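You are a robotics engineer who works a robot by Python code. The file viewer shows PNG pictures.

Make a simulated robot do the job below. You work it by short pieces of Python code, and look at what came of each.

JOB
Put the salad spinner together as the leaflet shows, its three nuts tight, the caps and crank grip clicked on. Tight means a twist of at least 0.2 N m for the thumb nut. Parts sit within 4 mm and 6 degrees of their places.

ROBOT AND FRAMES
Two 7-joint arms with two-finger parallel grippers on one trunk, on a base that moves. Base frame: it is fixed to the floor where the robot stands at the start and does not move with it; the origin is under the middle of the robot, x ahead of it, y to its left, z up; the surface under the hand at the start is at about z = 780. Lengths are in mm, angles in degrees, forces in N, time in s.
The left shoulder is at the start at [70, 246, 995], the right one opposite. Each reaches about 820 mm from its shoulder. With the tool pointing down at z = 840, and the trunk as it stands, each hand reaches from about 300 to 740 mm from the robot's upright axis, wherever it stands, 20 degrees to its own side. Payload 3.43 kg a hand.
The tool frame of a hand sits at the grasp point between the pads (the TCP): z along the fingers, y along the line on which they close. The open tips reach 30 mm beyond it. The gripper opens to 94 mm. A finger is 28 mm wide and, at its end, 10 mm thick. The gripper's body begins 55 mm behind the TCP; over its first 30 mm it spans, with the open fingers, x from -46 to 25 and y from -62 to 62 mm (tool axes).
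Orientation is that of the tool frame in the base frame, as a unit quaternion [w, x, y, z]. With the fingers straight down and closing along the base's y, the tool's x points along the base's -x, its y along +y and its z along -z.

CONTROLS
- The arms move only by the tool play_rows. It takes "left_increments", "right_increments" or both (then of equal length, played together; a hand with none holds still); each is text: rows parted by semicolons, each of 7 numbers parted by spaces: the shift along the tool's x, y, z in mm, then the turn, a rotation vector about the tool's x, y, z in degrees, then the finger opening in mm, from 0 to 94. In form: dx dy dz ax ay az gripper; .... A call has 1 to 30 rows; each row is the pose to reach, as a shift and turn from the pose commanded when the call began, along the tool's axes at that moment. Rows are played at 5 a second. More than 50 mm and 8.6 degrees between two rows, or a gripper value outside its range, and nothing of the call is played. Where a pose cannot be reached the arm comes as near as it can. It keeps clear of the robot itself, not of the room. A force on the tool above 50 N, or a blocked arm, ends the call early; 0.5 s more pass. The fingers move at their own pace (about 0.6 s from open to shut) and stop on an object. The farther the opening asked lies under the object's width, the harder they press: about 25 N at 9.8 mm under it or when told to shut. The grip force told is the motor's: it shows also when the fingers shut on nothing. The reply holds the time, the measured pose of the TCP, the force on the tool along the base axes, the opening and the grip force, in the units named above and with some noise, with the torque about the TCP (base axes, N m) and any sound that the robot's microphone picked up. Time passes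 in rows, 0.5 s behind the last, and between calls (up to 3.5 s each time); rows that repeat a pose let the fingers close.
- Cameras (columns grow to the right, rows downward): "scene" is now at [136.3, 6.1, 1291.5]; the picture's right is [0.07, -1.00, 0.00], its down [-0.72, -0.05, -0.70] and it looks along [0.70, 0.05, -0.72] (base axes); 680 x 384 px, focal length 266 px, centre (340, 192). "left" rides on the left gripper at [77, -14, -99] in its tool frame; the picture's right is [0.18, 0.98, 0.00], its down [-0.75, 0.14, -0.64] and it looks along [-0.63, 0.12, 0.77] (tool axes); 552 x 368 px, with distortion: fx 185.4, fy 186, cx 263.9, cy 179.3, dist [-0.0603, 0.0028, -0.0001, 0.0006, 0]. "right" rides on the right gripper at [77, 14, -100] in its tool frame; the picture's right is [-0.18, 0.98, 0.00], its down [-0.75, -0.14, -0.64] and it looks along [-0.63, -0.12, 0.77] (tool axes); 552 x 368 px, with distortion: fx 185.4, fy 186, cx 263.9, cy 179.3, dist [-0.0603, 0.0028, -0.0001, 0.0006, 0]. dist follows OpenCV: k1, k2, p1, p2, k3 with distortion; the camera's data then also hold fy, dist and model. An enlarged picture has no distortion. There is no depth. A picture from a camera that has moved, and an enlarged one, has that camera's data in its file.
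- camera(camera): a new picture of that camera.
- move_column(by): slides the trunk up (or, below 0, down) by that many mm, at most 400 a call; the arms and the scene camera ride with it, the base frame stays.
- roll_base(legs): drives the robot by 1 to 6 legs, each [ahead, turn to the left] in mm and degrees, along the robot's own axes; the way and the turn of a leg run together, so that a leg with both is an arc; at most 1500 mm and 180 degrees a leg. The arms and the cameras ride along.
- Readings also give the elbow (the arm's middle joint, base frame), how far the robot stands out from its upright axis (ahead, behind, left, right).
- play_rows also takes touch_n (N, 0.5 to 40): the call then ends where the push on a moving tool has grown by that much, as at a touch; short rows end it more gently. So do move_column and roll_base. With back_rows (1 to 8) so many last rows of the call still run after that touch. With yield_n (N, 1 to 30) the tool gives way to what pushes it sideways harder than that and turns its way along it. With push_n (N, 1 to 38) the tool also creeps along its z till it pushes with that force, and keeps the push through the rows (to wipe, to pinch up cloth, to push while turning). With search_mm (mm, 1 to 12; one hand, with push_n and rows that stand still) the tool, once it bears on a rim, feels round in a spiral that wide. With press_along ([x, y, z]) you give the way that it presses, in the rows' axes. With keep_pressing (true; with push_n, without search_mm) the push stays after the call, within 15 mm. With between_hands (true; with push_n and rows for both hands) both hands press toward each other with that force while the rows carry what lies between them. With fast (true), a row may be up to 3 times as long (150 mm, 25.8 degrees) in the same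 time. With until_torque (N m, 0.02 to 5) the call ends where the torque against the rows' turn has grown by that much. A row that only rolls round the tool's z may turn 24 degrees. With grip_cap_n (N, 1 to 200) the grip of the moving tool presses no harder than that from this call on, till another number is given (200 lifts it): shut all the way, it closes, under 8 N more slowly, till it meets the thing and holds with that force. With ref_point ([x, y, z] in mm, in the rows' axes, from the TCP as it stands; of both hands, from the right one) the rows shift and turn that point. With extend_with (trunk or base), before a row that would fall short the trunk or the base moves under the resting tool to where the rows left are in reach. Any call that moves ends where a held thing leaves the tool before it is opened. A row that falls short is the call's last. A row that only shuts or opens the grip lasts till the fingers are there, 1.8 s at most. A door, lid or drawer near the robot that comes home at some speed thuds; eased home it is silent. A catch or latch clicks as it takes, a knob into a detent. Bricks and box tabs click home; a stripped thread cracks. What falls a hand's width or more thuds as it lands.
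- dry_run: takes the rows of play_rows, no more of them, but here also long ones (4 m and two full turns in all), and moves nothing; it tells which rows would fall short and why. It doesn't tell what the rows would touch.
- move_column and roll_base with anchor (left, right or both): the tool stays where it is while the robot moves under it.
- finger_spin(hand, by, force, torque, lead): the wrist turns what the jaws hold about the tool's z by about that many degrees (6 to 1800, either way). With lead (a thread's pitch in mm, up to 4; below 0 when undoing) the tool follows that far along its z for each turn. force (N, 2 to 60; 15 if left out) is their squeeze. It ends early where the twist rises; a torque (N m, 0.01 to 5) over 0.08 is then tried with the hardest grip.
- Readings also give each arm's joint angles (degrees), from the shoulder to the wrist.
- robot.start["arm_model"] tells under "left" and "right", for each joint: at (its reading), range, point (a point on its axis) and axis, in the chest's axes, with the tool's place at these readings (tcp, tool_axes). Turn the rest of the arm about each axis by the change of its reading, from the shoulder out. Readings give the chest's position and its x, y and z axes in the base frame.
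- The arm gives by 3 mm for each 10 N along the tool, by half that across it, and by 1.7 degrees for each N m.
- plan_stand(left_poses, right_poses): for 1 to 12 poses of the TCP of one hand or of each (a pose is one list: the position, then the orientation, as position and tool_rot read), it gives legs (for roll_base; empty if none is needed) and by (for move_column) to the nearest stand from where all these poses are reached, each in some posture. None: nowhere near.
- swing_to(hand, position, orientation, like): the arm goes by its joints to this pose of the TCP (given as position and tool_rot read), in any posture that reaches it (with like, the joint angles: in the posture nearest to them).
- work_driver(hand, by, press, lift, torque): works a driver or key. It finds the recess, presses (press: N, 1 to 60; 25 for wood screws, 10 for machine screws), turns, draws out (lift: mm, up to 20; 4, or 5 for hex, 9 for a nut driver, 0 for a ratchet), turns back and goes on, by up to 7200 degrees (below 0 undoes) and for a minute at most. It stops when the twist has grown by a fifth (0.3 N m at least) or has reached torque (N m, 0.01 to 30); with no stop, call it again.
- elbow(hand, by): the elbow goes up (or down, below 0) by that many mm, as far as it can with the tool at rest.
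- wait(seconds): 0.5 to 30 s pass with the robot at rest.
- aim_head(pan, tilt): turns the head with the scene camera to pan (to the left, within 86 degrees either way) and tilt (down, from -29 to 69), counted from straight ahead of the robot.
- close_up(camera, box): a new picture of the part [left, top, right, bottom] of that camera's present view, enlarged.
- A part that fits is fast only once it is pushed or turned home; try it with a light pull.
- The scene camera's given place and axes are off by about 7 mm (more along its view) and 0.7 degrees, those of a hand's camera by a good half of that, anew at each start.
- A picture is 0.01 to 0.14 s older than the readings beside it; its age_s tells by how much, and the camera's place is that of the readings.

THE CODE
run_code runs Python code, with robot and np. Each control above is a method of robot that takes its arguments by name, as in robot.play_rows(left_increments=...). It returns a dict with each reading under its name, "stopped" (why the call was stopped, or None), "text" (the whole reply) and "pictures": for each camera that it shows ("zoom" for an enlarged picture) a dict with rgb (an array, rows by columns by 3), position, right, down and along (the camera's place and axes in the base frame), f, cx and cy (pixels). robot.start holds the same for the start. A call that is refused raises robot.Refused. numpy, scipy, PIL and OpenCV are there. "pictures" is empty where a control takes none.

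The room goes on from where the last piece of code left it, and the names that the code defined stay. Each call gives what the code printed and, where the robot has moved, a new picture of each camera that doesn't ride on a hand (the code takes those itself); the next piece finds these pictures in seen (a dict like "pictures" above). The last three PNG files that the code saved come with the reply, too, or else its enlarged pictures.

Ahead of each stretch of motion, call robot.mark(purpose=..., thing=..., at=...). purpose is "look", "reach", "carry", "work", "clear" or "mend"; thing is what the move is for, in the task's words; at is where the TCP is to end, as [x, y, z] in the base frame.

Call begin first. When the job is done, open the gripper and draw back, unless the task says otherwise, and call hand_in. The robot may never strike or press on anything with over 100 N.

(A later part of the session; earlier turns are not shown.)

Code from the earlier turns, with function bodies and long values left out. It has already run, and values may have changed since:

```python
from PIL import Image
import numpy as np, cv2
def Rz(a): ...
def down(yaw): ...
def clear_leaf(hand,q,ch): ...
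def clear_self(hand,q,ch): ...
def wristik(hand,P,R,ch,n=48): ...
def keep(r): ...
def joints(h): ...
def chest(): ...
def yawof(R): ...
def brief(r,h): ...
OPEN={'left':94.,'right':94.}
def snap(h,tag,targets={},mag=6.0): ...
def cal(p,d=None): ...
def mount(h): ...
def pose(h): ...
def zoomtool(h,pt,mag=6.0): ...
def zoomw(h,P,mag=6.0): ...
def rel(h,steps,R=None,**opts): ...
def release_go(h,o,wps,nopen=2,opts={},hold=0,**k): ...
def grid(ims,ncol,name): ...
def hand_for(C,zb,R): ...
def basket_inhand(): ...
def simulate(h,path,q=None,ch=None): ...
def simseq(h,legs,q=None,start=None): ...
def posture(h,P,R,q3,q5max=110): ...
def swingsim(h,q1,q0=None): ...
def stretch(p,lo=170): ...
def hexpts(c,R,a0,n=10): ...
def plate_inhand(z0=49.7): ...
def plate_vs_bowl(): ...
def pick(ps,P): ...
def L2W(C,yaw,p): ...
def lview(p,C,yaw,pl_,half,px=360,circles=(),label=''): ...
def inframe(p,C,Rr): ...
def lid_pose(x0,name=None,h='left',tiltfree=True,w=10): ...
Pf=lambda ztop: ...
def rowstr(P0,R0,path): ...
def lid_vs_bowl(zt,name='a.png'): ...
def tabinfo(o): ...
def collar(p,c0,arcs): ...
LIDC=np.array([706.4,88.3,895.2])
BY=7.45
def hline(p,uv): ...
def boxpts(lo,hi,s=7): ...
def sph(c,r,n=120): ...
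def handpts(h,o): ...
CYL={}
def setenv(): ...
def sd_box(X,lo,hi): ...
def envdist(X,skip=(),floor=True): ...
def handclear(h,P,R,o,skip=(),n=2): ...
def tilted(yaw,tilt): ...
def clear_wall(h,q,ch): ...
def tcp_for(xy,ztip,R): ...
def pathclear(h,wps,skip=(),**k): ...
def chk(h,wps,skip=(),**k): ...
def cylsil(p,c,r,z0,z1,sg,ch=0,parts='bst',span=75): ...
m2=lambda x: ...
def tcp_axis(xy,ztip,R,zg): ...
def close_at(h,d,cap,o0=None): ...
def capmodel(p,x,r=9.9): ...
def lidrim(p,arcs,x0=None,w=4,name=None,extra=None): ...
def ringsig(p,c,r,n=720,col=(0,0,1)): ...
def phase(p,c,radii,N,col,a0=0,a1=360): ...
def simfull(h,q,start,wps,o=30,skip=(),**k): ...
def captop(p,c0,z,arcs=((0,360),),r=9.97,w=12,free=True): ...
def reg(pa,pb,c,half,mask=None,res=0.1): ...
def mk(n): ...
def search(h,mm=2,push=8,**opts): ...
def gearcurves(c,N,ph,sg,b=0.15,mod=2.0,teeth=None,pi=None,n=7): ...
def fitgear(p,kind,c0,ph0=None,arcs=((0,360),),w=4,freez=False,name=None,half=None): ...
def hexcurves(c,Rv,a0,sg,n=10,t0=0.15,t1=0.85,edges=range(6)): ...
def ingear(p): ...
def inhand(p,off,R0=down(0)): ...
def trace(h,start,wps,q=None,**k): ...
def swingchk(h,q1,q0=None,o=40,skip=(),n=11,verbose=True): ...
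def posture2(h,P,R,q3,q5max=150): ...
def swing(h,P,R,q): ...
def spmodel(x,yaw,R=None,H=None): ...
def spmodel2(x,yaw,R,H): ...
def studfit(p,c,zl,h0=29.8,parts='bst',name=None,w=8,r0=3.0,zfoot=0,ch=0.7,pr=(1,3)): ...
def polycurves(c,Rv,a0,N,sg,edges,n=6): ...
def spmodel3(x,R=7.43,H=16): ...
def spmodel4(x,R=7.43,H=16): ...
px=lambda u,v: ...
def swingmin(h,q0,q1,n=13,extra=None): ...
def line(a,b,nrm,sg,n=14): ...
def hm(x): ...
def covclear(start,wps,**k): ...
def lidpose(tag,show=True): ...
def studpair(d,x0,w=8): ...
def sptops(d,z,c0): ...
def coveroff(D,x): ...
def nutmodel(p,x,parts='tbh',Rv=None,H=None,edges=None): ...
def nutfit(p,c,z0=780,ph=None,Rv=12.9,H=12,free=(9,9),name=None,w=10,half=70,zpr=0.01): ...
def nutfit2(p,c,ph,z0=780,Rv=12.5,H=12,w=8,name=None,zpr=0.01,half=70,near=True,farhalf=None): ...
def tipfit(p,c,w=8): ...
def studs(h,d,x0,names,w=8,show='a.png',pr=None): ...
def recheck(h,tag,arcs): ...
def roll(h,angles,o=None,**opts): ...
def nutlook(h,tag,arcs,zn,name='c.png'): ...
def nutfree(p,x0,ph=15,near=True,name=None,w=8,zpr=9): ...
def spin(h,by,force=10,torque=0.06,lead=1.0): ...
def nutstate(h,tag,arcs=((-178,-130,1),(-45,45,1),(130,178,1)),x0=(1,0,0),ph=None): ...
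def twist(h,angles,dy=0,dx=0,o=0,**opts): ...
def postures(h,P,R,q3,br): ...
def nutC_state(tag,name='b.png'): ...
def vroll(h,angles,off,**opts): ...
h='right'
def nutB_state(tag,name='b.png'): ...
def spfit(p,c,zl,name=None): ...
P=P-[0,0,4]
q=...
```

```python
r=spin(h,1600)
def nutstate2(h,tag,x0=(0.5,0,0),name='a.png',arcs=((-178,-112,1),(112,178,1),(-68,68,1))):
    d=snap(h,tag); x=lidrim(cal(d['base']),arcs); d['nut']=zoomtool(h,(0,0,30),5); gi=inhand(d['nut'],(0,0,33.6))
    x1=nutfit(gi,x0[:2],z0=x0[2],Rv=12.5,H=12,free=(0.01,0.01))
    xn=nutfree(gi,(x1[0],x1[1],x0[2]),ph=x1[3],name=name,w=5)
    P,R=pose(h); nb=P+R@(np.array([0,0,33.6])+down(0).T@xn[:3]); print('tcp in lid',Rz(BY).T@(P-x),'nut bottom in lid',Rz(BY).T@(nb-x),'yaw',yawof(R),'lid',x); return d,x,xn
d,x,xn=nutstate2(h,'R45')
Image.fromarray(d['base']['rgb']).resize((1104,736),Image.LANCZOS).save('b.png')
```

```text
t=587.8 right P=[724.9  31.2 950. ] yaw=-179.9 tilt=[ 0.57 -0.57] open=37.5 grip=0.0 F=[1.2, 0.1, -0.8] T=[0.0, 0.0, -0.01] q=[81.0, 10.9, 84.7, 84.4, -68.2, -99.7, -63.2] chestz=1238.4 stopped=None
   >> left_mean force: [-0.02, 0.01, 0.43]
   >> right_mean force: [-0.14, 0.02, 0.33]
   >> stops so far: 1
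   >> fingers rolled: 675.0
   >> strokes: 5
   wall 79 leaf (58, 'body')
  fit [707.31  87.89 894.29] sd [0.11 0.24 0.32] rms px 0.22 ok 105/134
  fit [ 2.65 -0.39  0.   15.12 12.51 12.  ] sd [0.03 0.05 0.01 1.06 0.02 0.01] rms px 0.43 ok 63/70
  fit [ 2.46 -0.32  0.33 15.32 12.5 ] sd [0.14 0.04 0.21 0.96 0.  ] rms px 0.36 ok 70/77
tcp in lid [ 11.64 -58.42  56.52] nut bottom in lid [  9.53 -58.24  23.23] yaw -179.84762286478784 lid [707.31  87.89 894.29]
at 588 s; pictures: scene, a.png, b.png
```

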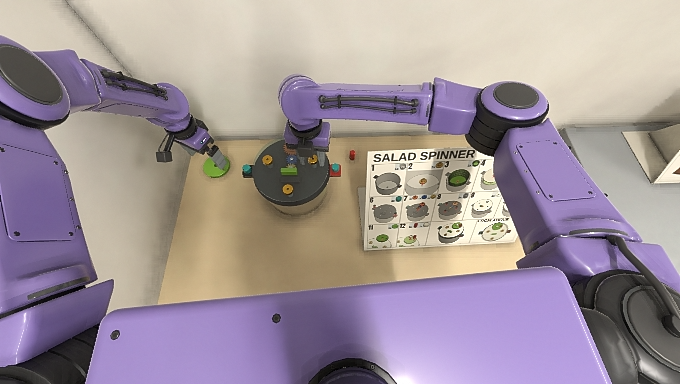

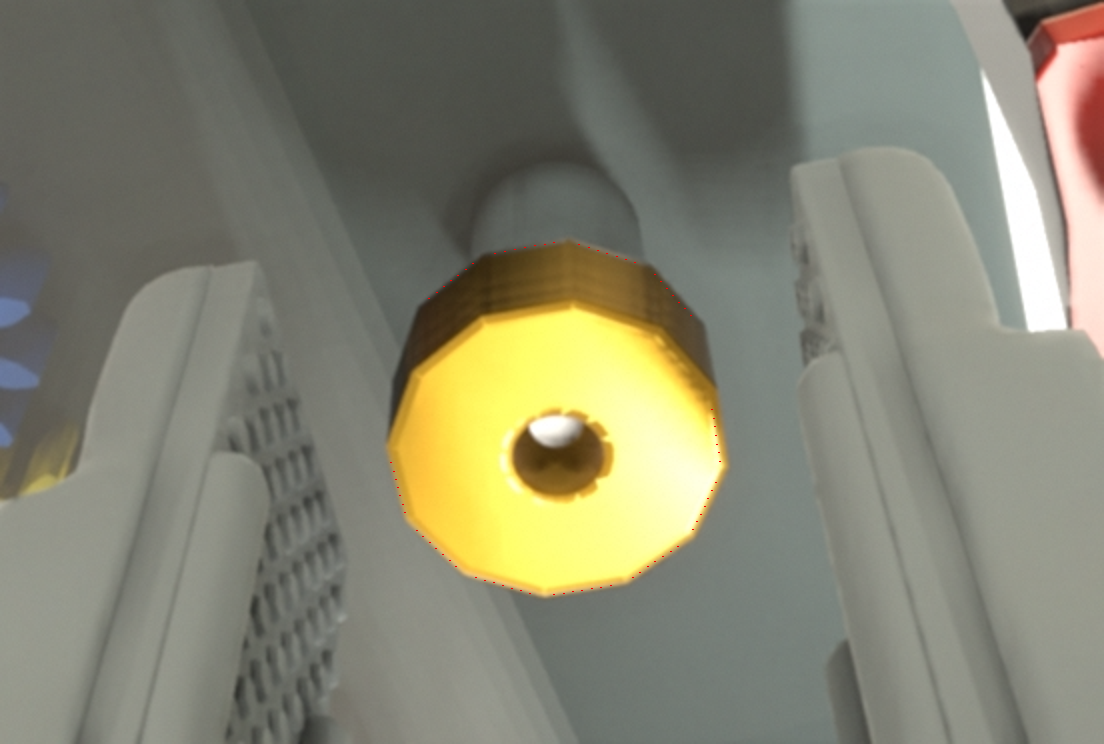

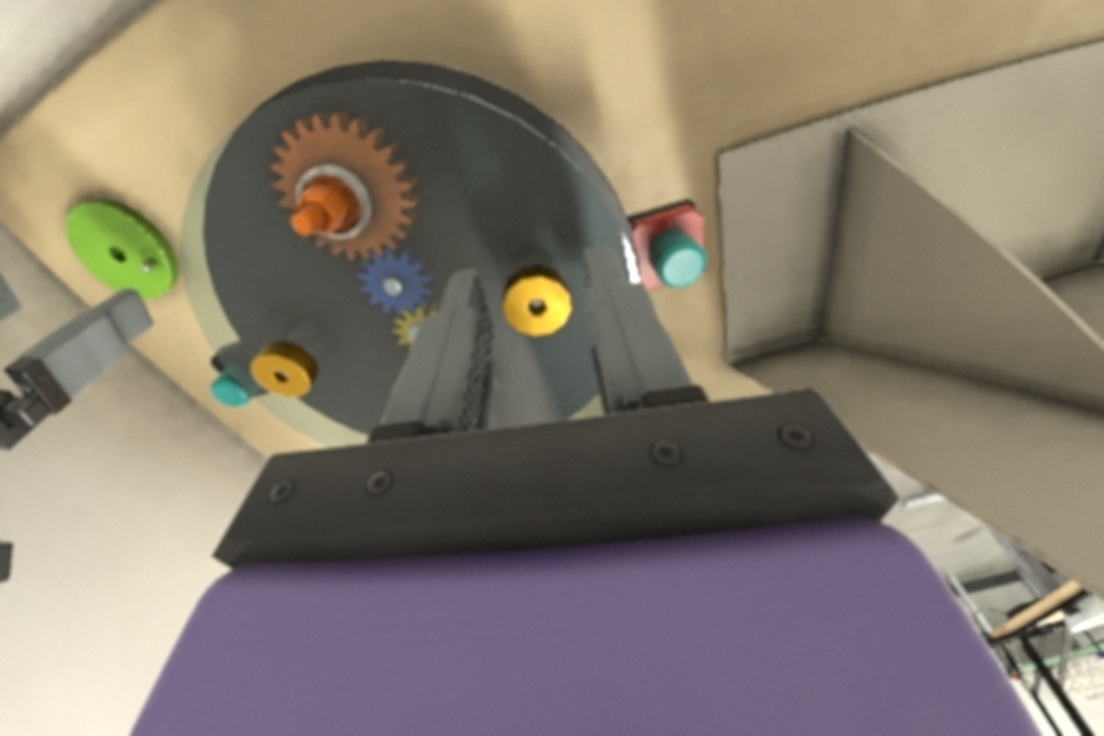

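```python
P,R=pose(h); q=joints(h)
for yaw in range(180,-70,-30):
    s=simulate(h,[(P,down(yaw+15),0),(P,down(yaw),0)],q=q); q=s['q']; print('  ',yaw,s)
def stroke_angles(total,v=18):
    a=[];x=0;s=5
    while x<total-1e-6:
        s=min(v,s+7 if a else 5,max(5,(total-x)*0.6)); x=min(total,x+s); a.append(round(x,1))
    return a
print(stroke_angles(225),stroke_angles(210,24))
```

```text
180 {'leaf': (58, 'body'), 'own': 234, 'wall': 73, 'err': 0.0, 'q': array([ 81.,  11.,  85.,  84., -68., -99., -64.])}
   150 {'leaf': (59, 'body'), 'own': 236, 'wall': 86, 'err': 0.0, 'q': array([ 84.,  11.,  82.,  84., -66., -96., -35.])}
   120 {'leaf': (44, 'cam'), 'own': 237, 'wall': 118, 'err': 0.0, 'q': array([ 87.,  10.,  78.,  84., -65., -92.,  -6.])}
   90 {'leaf': (17, 'cam'), 'own': 238, 'wall': 114, 'err': 0.0, 'q': array([ 90.,  10.,  74.,  84., -63., -89.,  22.])}
   60 {'leaf': (22, 'cam'), 'own': 239, 'wall': 116, 'err': 0.0, 'q': array([ 93.,   9.,  71.,  84., -60., -85.,  50.])}
   30 {'leaf': (55, 'cam'), 'own': 238, 'wall': 125, 'err': 0.0, 'q': array([ 96.,   7.,  67.,  84., -58., -81.,  79.])}
   0 {'leaf': (61, 'body'), 'own': 237, 'wall': 128, 'err': 0.0, 'q': array([100.,   6.,  63.,  84., -55., -77., 106.])}
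   -30 {'leaf': (58, 'body'), 'own': 235, 'wall': 124, 'err': 0.0, 'q': array([103.,   4.,  58.,  84., -51., -73., 134.])}
   -60 {'leaf': (62, 'body'), 'own': 232, 'wall': 115, 'err': 0.0, 'q': array([107.,   1.,  54.,  84., -47., -68., 161.])}
[5, 17, 35, 53, 71, 89, 107, 125, 143, 161, 179, 197, 213.8, 220.5, 225] [5, 17, 36, 60, 84, 108, 132, 156, 180, 198.0, 205.2, 210]
at 588 s; pictures: none, as the robot has not moved
```

```python
ang=[0,0,0]+stroke_angles(210,16)
r=twist(h,ang,dx=-1.2,dy=-0.1,grip_cap_n=11,yield_n=2,until_torque=0.12)
print('leaf',clear_leaf(h,joints(h),chest()))
d,x,xn=nutstate2(h,'R46',x0=(1,0,0))
```

```text
t=592.0 right P=[726.9  32.5 948.6] yaw=-30.5 tilt=[ 0.73 -0.79] open=23.4 grip=10.0 F=[1.0, -1.7, 0.3] T=[0.03, -0.03, 0.02] q=[115.6, -6.8, 43.2, 84.3, -34.9, -58.8, 122.9] chestz=1237.4 stopped=None
   >> right joints allow a turn about the tool's z of: [60.0, -320.0]
   >> stops so far: 1
leaf (59, 'body')
  fit [706.65  88.78 894.03] sd [0.29 0.23 0.2 ] rms px 0.20 ok 81/134
  fit [ 1.24 -0.41  0.   15.26 12.62 12.  ] sd [0.03 0.06 0.01 1.06 0.03 0.01] rms px 0.35 ok 56/56
  fit [ 0.48 -0.33  1.3  15.58 12.5 ] sd [0.12 0.05 0.21 0.93 0.  ] rms px 0.40 ok 70/77
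tcp in lid [ 12.34 -58.44  54.85] nut bottom in lid [ 12.91 -59.51  22.56] yaw -30.270459458646705 lid [706.65  88.78 894.03]
at 592 s; pictures: scene, a.png
```

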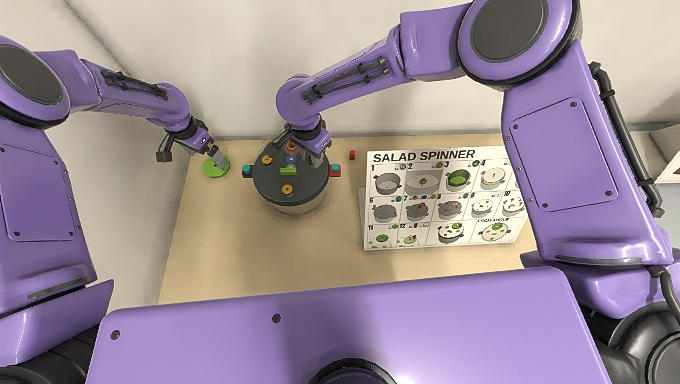

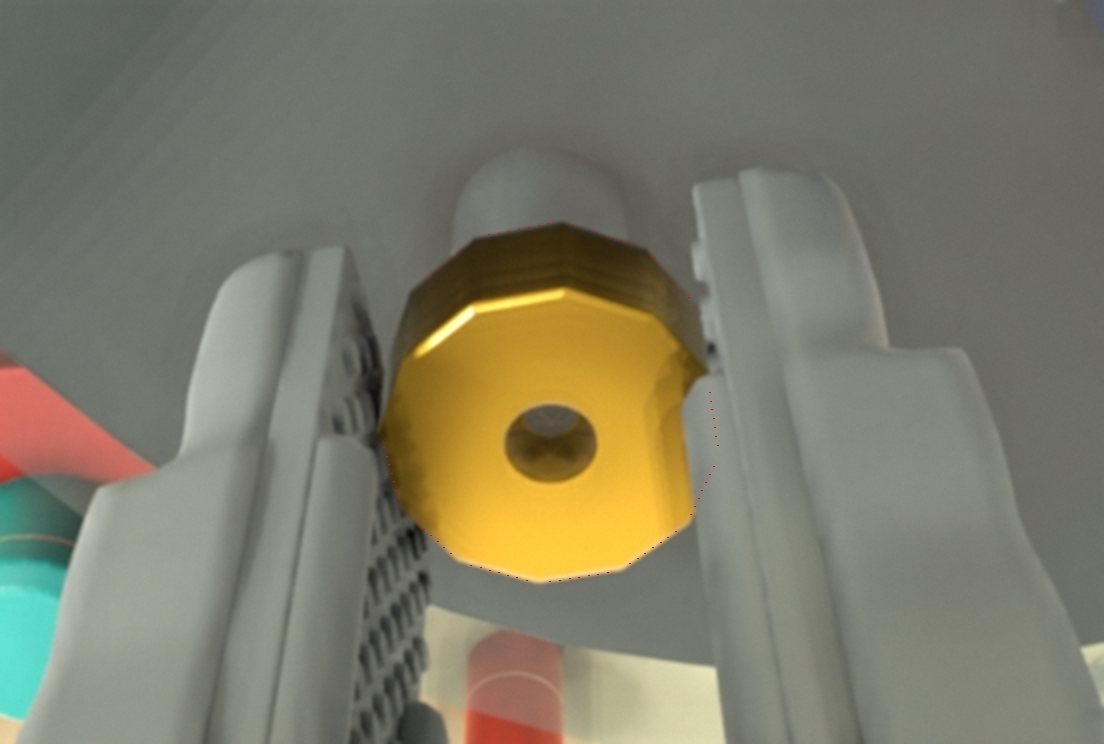

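```python
def backstroke(h,total,dz=0,o=33,dx=0,dy=0):
    rows=[f'0 0 0 0 0 0 {o}',f'{dx} {dy} {-dz} 0 0 0 {o}']+[f'{dx} {dy} {-dz} 0 0 {-a} {o}' for a in stroke_angles(total,24)]
    r=keep(robot.play_rows(**{h+'_increments':'; '.join(rows)})); OPEN[h]=o; brief(r,h); return r
backstroke(h,210,dz=0.8)
print('leaf',clear_leaf(h,joints(h),chest()))
d,x,xn=nutstate2(h,'R47',x0=(1,0,0))
```

```text
t=595.8 right P=[726.   32.  951.4] yaw=-179.8 tilt=[ 0.57 -0.46] open=32.9 grip=0.1 F=[-0.6, -0.3, 1.1] T=[-0.01, -0.01, 0.02] q=[88.9, 9.4, 75.2, 84.3, -63.7, -89.7, -66.9] chestz=1241.7 stopped=None
   >> right joints allow a turn about the tool's z of: [270.0, -110.0]
   >> stops so far: 1
leaf (60, 'body')
  fit [706.07  88.96 893.66] sd [0.11 0.24 0.31] rms px 0.26 ok 106/134
  fit [ 1.71 -0.2  -0.   16.75 12.49 12.  ] sd [0.04 0.05 0.01 1.16 0.02 0.01] rms px 0.63 ok 61/70
  fit [ 2.51 -0.36 -1.17 15.25 12.5 ] sd [0.14 0.05 0.22 1.   0.  ] rms px 0.32 ok 63/70
tcp in lid [ 11.58 -58.56  56.89] nut bottom in lid [  9.4  -58.13  22.1 ] yaw -179.95141612387658 lid [706.07  88.96 893.66]
at 596 s; pictures: scene, a.png
```

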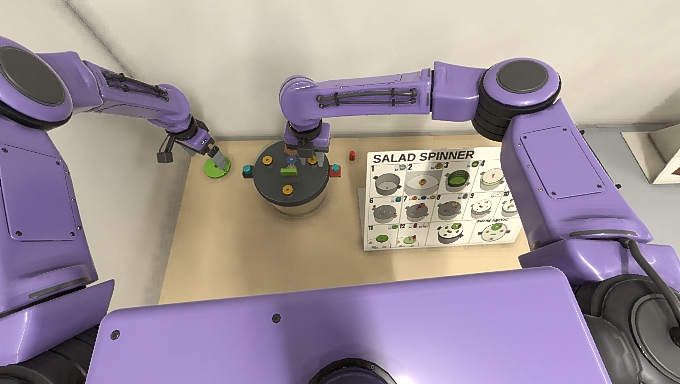

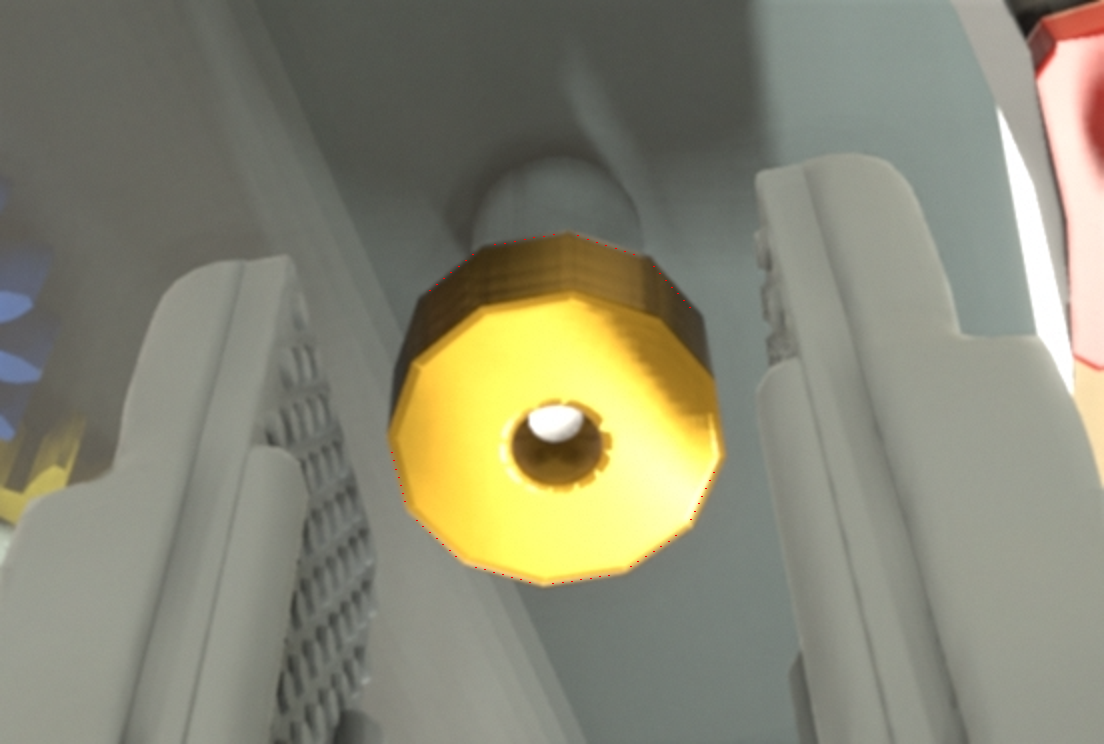

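```python
r=twist(h,[0,0,0]+stroke_angles(210,16),dx=-1.2,dy=-0.1,grip_cap_n=11,yield_n=2,until_torque=0.12)
d,x,xn=nutstate2(h,'R48',x0=(1,0,0))
if r['stopped'] is None:
    backstroke(h,210,dz=0.0)
    d,x,xn=nutstate2(h,'R49',x0=(2,0,0),name='b.png')
```

```text
t=600.0 right P=[724.8  32.3 950.3] yaw=-30.1 tilt=[ 0.63 -0.76] open=23.9 grip=9.4 F=[1.8, -1.5, 0.2] T=[0.05, -0.04, 0.04] q=[122.0, -15.2, 34.0, 84.2, -19.3, -51.2, 111.0] chestz=1241.0 stopped=None
   >> right joints allow a turn about the tool's z of: [20.0, -320.0]
   >> stops so far: 1
  fit [705.61  88.02 894.76] sd [0.28 0.23 0.2 ] rms px 0.13 ok 82/134
  fit [ 1.11 -0.25 -0.   15.72 12.5  12.  ] sd [0.03 0.05 0.01 1.08 0.01 0.01] rms px 0.35 ok 56/56
  fit [ 1.24 -0.28 -0.22 15.58 12.5 ] sd [0.13 0.05 0.22 1.   0.  ] rms px 0.39 ok 65/77
tcp in lid [ 11.6  -58.07  55.87] nut bottom in lid [ 12.73 -59.52  22.07] yaw -30.07494922049527 lid [705.61  88.02 894.76]
t=603.4 right P=[726.5  32.4 950.5] yaw=179.9 tilt=[ 0.57 -0.46] open=32.7 grip=0.1 F=[-0.6, -0.3, -0.6] T=[-0.01, 0.0, 0.02] q=[95.5, 7.4, 68.1, 84.4, -58.9, -83.0, -69.8] chestz=1237.9 stopped=None
   >> right joints allow a turn about the tool's z of: [240.0, -110.0]
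   >> stops so far: 1
  fit [705.76  89.   893.69] sd [0.12 0.25 0.33] rms px 0.28 ok 103/134
  fit [ 1.45  0.14 -0.   16.56 12.44 12.  ] sd [0.04 0.04 0.01 1.12 0.03 0.01] rms px 0.61 ok 57/70
  fit [ 2.66 -0.07 -1.78 15.81 12.5 ] sd [0.14 0.04 0.22 0.98 0.  ] rms px 0.32 ok 68/77
tcp in lid [ 11.87 -58.3   57.32] nut bottom in lid [  9.56 -58.21  21.91] yaw -179.89166209721773 lid [705.76  89.   893.69]
at 603 s; pictures: scene, a.png, b.png
```

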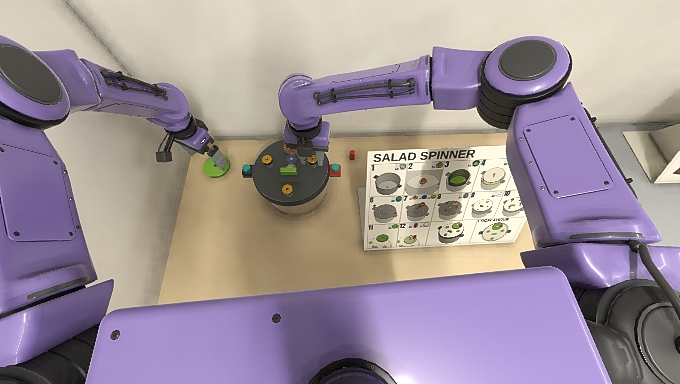

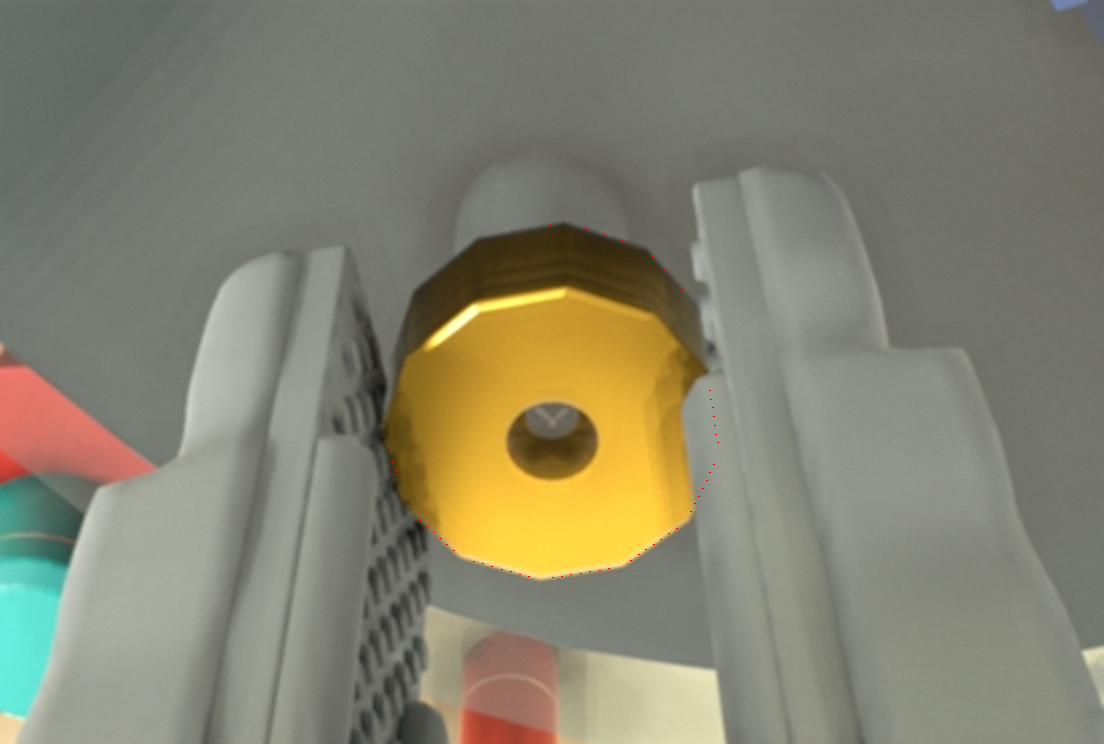

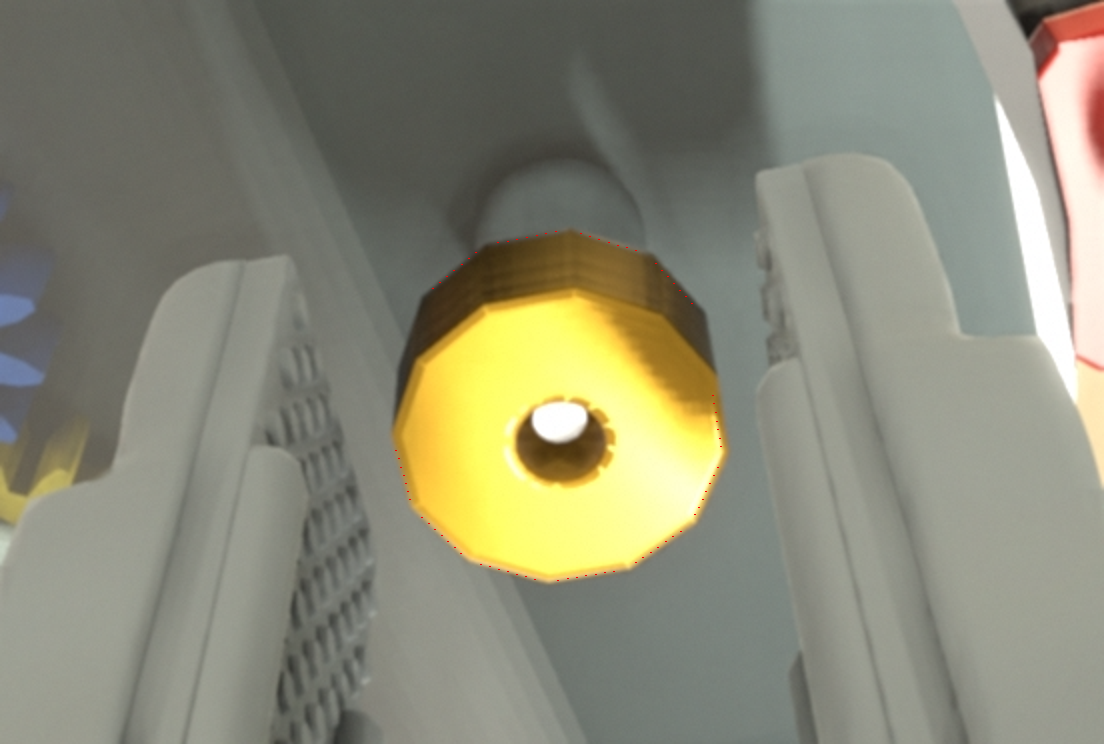

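```python
def twist(h,angles,dy=0,dx=0,dz=0,o=0,**opts):
    rows='; '.join(f'{dx:.2f} {dy:.2f} {dz:.2f} 0 0 {a:.1f} {o}' for a in angles)
    r=keep(robot.play_rows(**{h+'_increments':rows},**opts)); OPEN[h]=o; brief(r,h); return r
ang=[0,0,0]+stroke_angles(180,9); print(len(ang))
r=twist(h,ang,dx=-1.3,dy=0.2,dz=1.0,grip_cap_n=11,yield_n=2,until_torque=0.1)
d,x,xn=nutstate2(h,'R50',x0=(1,0,0))
```

```text
25
t=608.9 right P=[725.6  32.6 949.8] yaw=-0.1 tilt=[ 0.69 -0.46] open=23.7 grip=8.8 F=[-1.2, 0.0, 0.6] T=[-0.03, -0.04, 0.01] q=[123.2, -16.0, 33.1, 84.5, -16.9, -50.4, 79.1] chestz=1238.0 stopped=None
   >> right joints allow a turn about the tool's z of: [20.0, -290.0]
   >> stops so far: 1
  fit [706.66  89.48 893.55] sd [0.41 0.28 0.29] rms px 0.16 ok 60/134
  fit [ 0.75 -0.2  -0.   15.47 12.46 12.  ] sd [0.04 0.05 0.01 1.11 0.03 0.01] rms px 0.39 ok 55/56
  fit [ 1.1  -0.25 -0.61 15.27 12.5 ] sd [0.13 0.05 0.22 0.97 0.  ] rms px 0.43 ok 68/77
tcp in lid [ 11.83 -57.85  55.82] nut bottom in lid [ 13.25 -58.6   21.62] yaw 0.022626447919097157 lid [706.66  89.48 893.55]
at 609 s; pictures: scene, a.png
```

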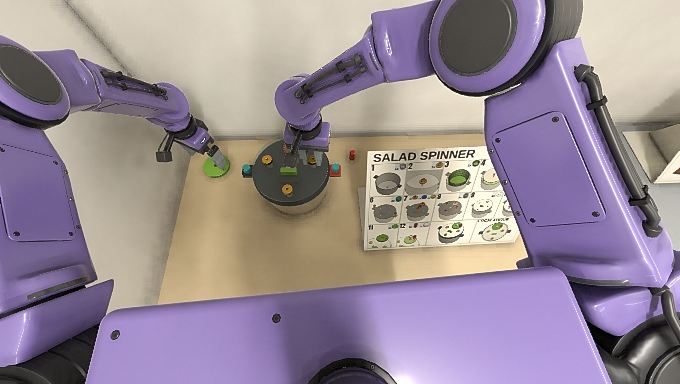

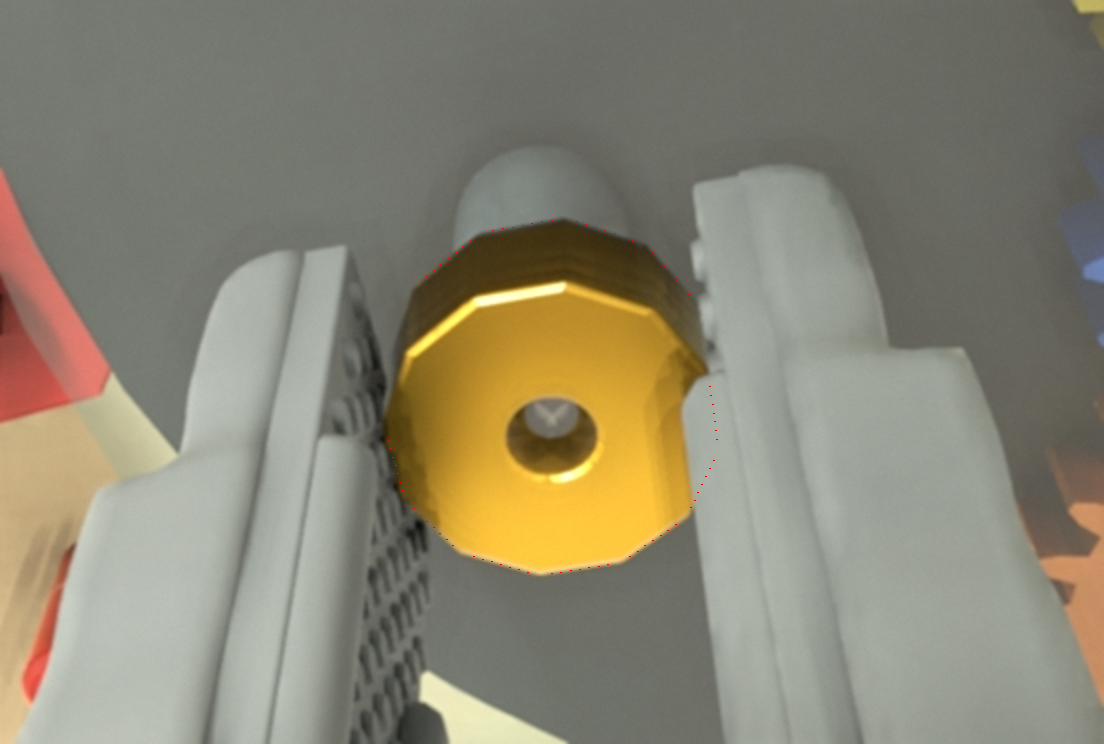

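```python
backstroke(h,180,dz=0.0)
d,x,xn=nutstate2(h,'R51',x0=(2,0,-1),name='b.png')
ang=[0,0,0]+stroke_angles(150,8); print(len(ang))
r=twist(h,ang,dx=float(np.clip(1.1-xn[0],-1.5,1.5)),dy=float(xn[1]+0.25),dz=float(np.clip(-xn[2]-0.6,-1,1)),grip_cap_n=11,yield_n=2,until_torque=0.1)
d,x,xn=nutstate2(h,'R52',x0=(1,0,0))
```

```text
t=612.1 right P=[725.3  33.  950.1] yaw=-179.9 tilt=[ 0.69 -0.34] open=33.2 grip=0.0 F=[0.8, 0.2, 0.1] T=[0.02, -0.05, -0.02] q=[99.8, 5.4, 63.1, 84.4, -55.4, -77.8, -72.5] chestz=1237.7 stopped=None
   >> right joints allow a turn about the tool's z of: [210.0, -110.0]
   >> stops so far: 1
  fit [707.42  90.09 894.03] sd [0.11 0.25 0.32] rms px 0.28 ok 107/134
  fit [ 1.7   0.56 -1.   16.5  12.49 12.  ] sd [0.04 0.04 0.01 1.09 0.02 0.01] rms px 0.51 ok 58/70
  fit [ 2.58  0.39 -2.26 15.4  12.5 ] sd [0.13 0.04 0.21 0.97 0.  ] rms px 0.28 ok 67/77
tcp in lid [ 11.68 -58.03  57.17] nut bottom in lid [  9.43 -58.33  21.29] yaw -179.7597415756584 lid [707.42  90.09 894.03]
23
t=616.1 right P=[724.8  31.8 949.9] yaw=79.0 tilt=[ 0.44 -0.53] open=23.8 grip=9.5 F=[-0.4, -0.4, -0.2] T=[-0.02, 0.01, -0.09] q=[115.8, -6.9, 43.0, 84.4, -34.4, -58.4, 13.0] chestz=1237.8 stopped=stopped in row 17 (right hand): the torque grew by the amount asked; the commanded pose is now the measured one
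   >> right joints allow a turn about the tool's z of: [80.0, -210.0]
   >> stops so far: 1
   >> stopped in row 17 (right hand): the torque grew by the amount asked; the commanded pose is now the measured one
  fit [706.93  88.72 895.39] sd [0.16 0.16 0.35] rms px 0.21 ok 94/134
  fit [ 1.26 -0.21 -0.   15.05 12.48 12.  ] sd [0.04 0.05 0.01 1.07 0.03 0.01] rms px 0.37 ok 56/56
  fit [ 1.51 -0.25 -0.44 15.04 12.5 ] sd [0.13 0.05 0.22 0.98 0.  ] rms px 0.42 ok 66/77
tcp in lid [ 11.05 -57.55  55.31] nut bottom in lid [ 12.   -56.58  21.26] yaw 79.18568367968159 lid [706.93  88.72 895.39]
at 616 s; pictures: scene, b.png, a.png
```

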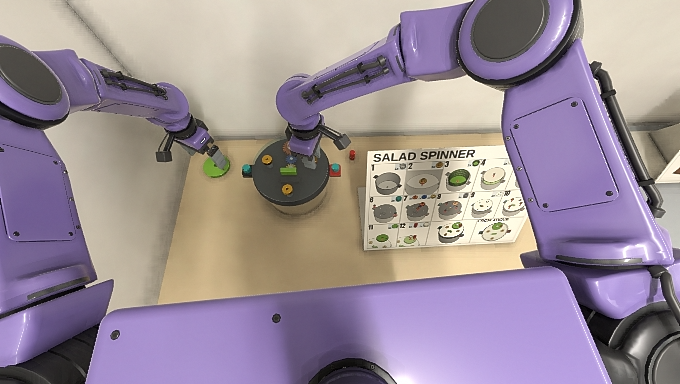

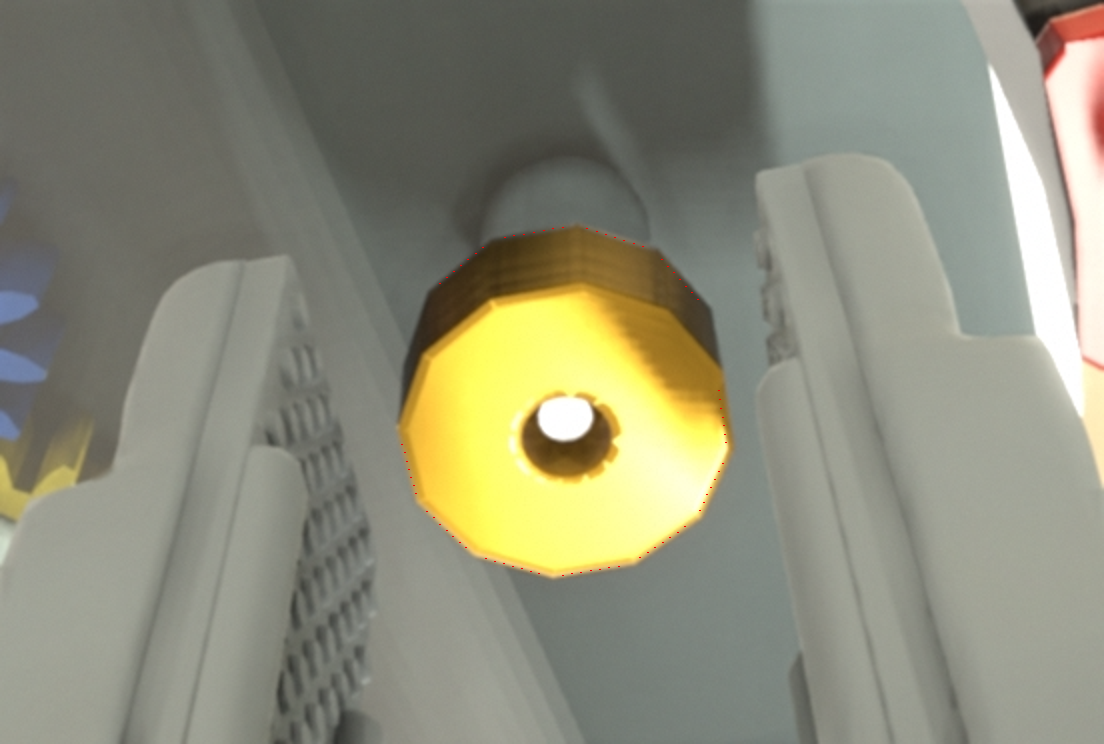

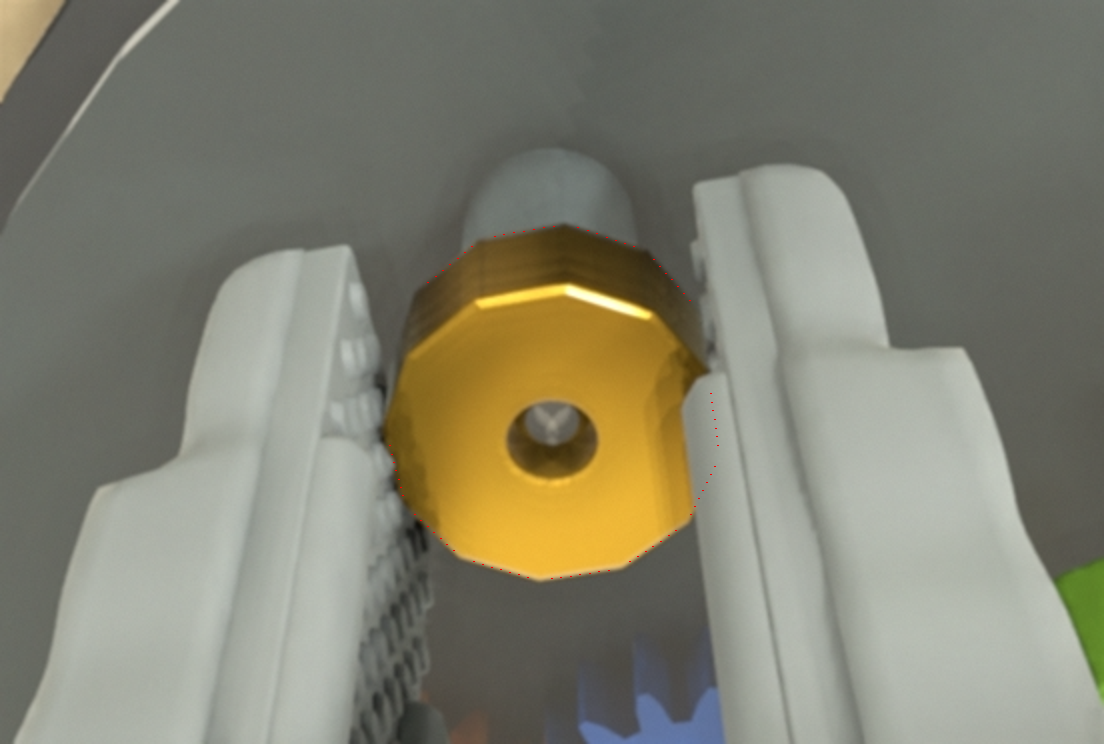

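```python
robot.mark(purpose='work',thing='thumb nut (tighten)',at=[724.8,31.8,949.9])
ph0=(xn[3]+yawof(pose(h)[1]))%30
r=twist(h,[0,0,0,1]+list(np.arange(2.5,39,1.5)),until_torque=0.25,grip_cap_n=200)
d,x,xn=nutstate2(h,'R53',x0=(1,0,0))
print('nut phase before',ph0,'after',(xn[3]+yawof(pose(h)[1]))%30)
d['capR']=zoomw(h,L2W(LIDC,BY,(0,-116,16)),4)
c=captop(cal(d['capR']),L2W(LIDC,BY,(0,-116,16))[:2],x[2]+16.5); print('cap dir',np.degrees(np.arctan2(c[1]-x[1],c[0]-x[0]))+90)
Image.fromarray(d['base']['rgb']).resize((1104,736),Image.LANCZOS).save('b.png')
```

```text
t=622.1 right P=[725.   31.9 949.9] yaw=65.0 tilt=[ 0.33 -0.74] open=23.7 grip=24.1 F=[0.1, -0.5, 1.7] T=[0.05, 0.0, -0.14] q=[117.7, -9.2, 40.3, 84.0, -29.9, -56.4, 23.8] chestz=1237.7 stopped=stopped in row 14 (right hand): the torque grew by the amount asked; the commanded pose is now the measured one
   >> right joints allow a turn about the tool's z of: [60.0, -220.0]
   >> stops so far: 1
   >> stopped in row 14 (right hand): the torque grew by the amount asked; the commanded pose is now the measured one
  fit [707.29  89.66 894.04] sd [0.16 0.16 0.28] rms px 0.34 ok 99/134
  fit [ 1.2  -0.21 -0.   16.15 12.49 12.  ] sd [0.03 0.05 0.01 1.05 0.02 0.01] rms px 0.26 ok 56/56
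  fit [ 1.46 -0.26 -0.45 16.   12.5 ] sd [0.12 0.04 0.2  0.96 0.  ] rms px 0.31 ok 64/77
tcp in lid [ 11.   -57.47  55.28] nut bottom in lid [ 12.16 -56.81  21.22] yaw 65.07279850511449 lid [707.29  89.66 894.04]
nut phase before 4.229139304290129 after 21.07772821844837
  fit [720.99 -25.78   9.74] sd [0.03 0.03 0.02] rms px 0.20 ok 90/90
cap dir 6.7691795872759
at 622 s; pictures: scene, a.png, b.png
```

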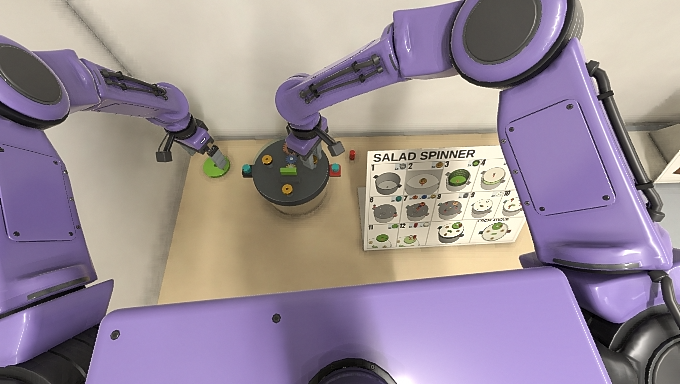

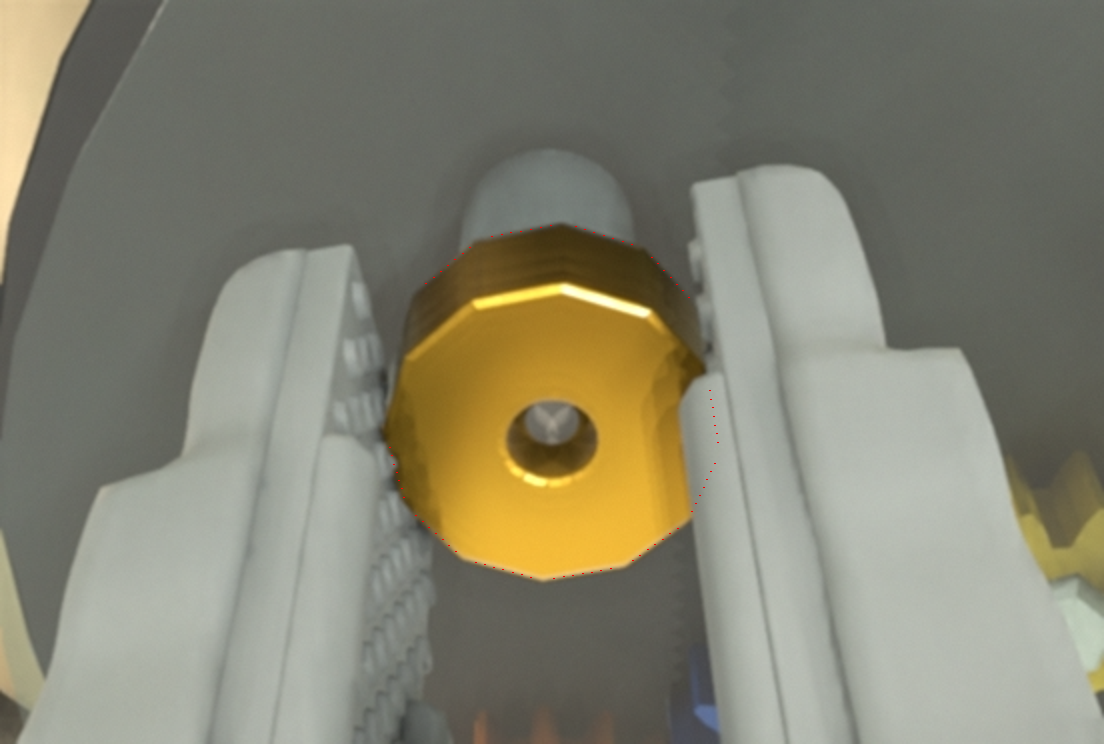

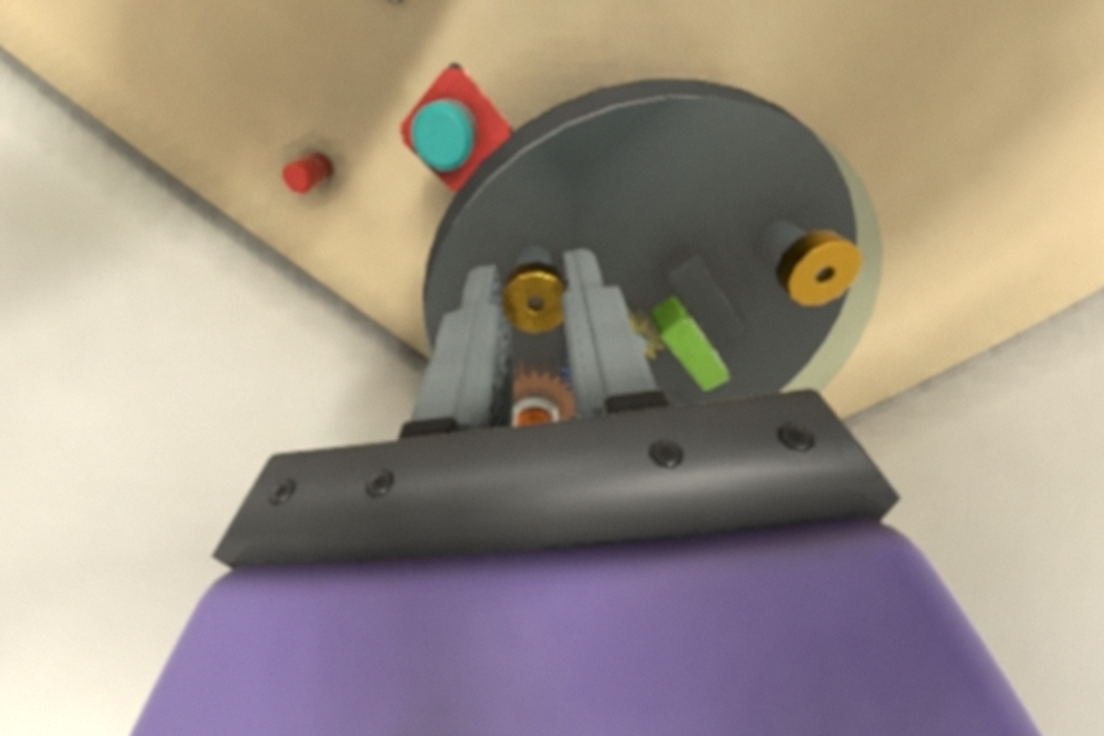

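```python
BY=6.8; LIDC=np.array([706.4,88.7,895.2])
CYL['nutB']=(725.3,32.5,12.5,915,927.5)
h='right'; rg=np.array([829,-68.])
for yaw in (60,80,97,115):
    R=down(yaw); P=np.array([*rg,822])
    print(yaw,handclear(h,P,R,34,('red',),n=2))
for q in wristik(h,P,down(97),chest(),n=24):
    if q[5]<=0 and -5<q[2]<55: print('     ',q.round(),'own',clear_self(h,q,chest()),'wall',clear_wall(h,q,chest()),clear_leaf(h,q,chest()))
P0,R0=pose(h)
wps=[(P0+[0,0,30],down(62),34),((790,15,1000),down(80),34),((826,-58,955),down(97),34),((828,-67,885),down(97),34)]
qe=trace(h,(P0,R0),wps)
d['red']=zoomw(h,(*rg,800),6); Image.fromarray(d['red']['rgb']).resize((1104,736),Image.LANCZOS).save('a.png')
```

```text
60 ([(36.5, 'bowl'), (39.2, 'cover')], [(61.1, 'tab'), (63.0, 'bowl')])
80 ([(38.6, 'bowl'), (41.0, 'tab')], [(62.1, 'tab'), (65.1, 'bowl')])
97 ([(35.0, 'tab'), (42.2, 'bowl')], [(60.0, 'tab'), (68.5, 'backwall')])
115 ([(39.8, 'tab'), (43.5, 'bowl')], [(63.0, 'tab'), (66.2, 'backwall')])
      [102. -21.   0.  64.  18. -42. -59.] own 246 wall 28 (41, 'fore')
      [101. -14.  10.  64.  -1. -43. -49.] own 254 wall 28 (44, 'fore')
      [ 99.  -7.  20.  64. -19. -45. -39.] own 259 wall 28 (46, 'fore')
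      [ 96.  -1.  30.  64. -34. -50. -30.] own 262 wall 28 (45, 'fore')
      [ 92.   5.  40.  64. -46. -56. -24.] own 264 wall 28 (41, 'fore')
      [ 88.  10.  50.  64. -56. -62. -19.] own 264 wall 28 (35, 'fore')
    [726.  34. 964.] [119.  -9.  41.  85. -28. -58.  25.] 213 (39, 'cam') 119 0.0
    [738.  30. 981.] [120.  -6.  42.  84. -27. -60.  23.] 217 (41, 'cam') 106 0.0
    [757.  25. 989.] [118.  -4.  43.  81. -28. -64.  15.] 226 (41, 'cam') 87 0.0
    [779.  14. 993.] [117.  -2.  44.  78. -29. -67.   7.] 235 (49, 'cam') 66 0.0
    [797.  -4. 987.] [115.   1.  44.  77. -31. -68.  -1.] 243 (60, 'cam') 50 0.0
    [812. -29. 972.] [113.   5.  44.  78. -34. -67.  -9.] 249 (69, 'body') 39 0.0
    [822. -50. 952.] [110.   8.  44.  77. -38. -66. -17.] 255 (62, 'body') 32 0.0
    [827. -62. 922.] [106.   9.  42.  76. -41. -63. -19.] 260 (69, 'body') 29 0.0
    [828. -65. 897.] [103.   8.  42.  74. -42. -61. -20.] 263 (79, 'wrist') 29 0.0
    [828. -67. 885.] [101.   8.  41.  73. -43. -60. -21.] 263 (75, 'fore') 29 0.0
at 622 s; pictures: a.png
```

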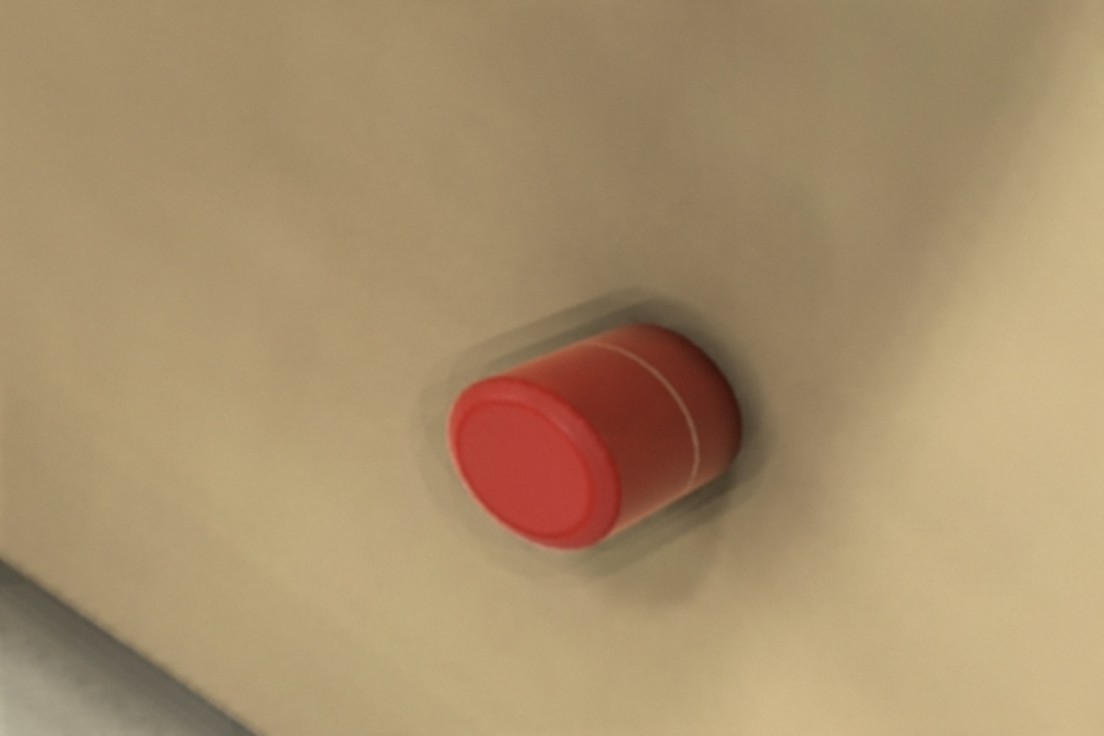

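```python
robot.mark(purpose='reach',thing='crank grip',at=[829,-68,822])
OPEN[h]=34
wps=[(P0+[0,0,32],down(62),34),((785,17,1000),down(80),34),((822,-56,957),down(97),34),((826,-67,880),down(97),34)]
assert chk(h,wps,skip=('nutB','studR','spR','cover'))
release_go(h,34,wps,nopen=2)
print('wall',clear_wall(h,joints(h),chest()))
d=snap(h,'R54'); d['red']=zoomw(h,(*rg,800),5)
Image.fromarray(d['base']['rgb']).resize((1104,736),Image.LANCZOS).save('b.png')
Image.fromarray(d['red']['rgb']).resize((1104,736),Image.LANCZOS).save('c.png')
```

```text
(10, {'leaf': (39, 'cam'), 'own': 213, 'wall': 31, 'err': 0.0, 'q': array([101.,   8.,  41.,  73., -44., -59., -20.])}, 'every row is in reach') ('body', (44.7, 'leaflet', 0), 'fingers', (13.2, 'ch0', 0))
t=625.3 right P=[825.  -69.  882.6] yaw=97.5 tilt=[0.24 0.1 ] open=34.3 grip=0.0 F=[0.8, -0.1, -0.4] T=[0.0, 0.0, -0.01] q=[101.6, 8.1, 40.7, 73.9, -43.7, -58.4, -21.1] chestz=1238.4 stopped=None
   >> right joints allow a turn about the tool's z of: [220.0, -160.0]
   >> stops so far: 1
   leaflet clearance (72, 'fore')
wall 31
at 625 s; pictures: scene, b.png, c.png
```

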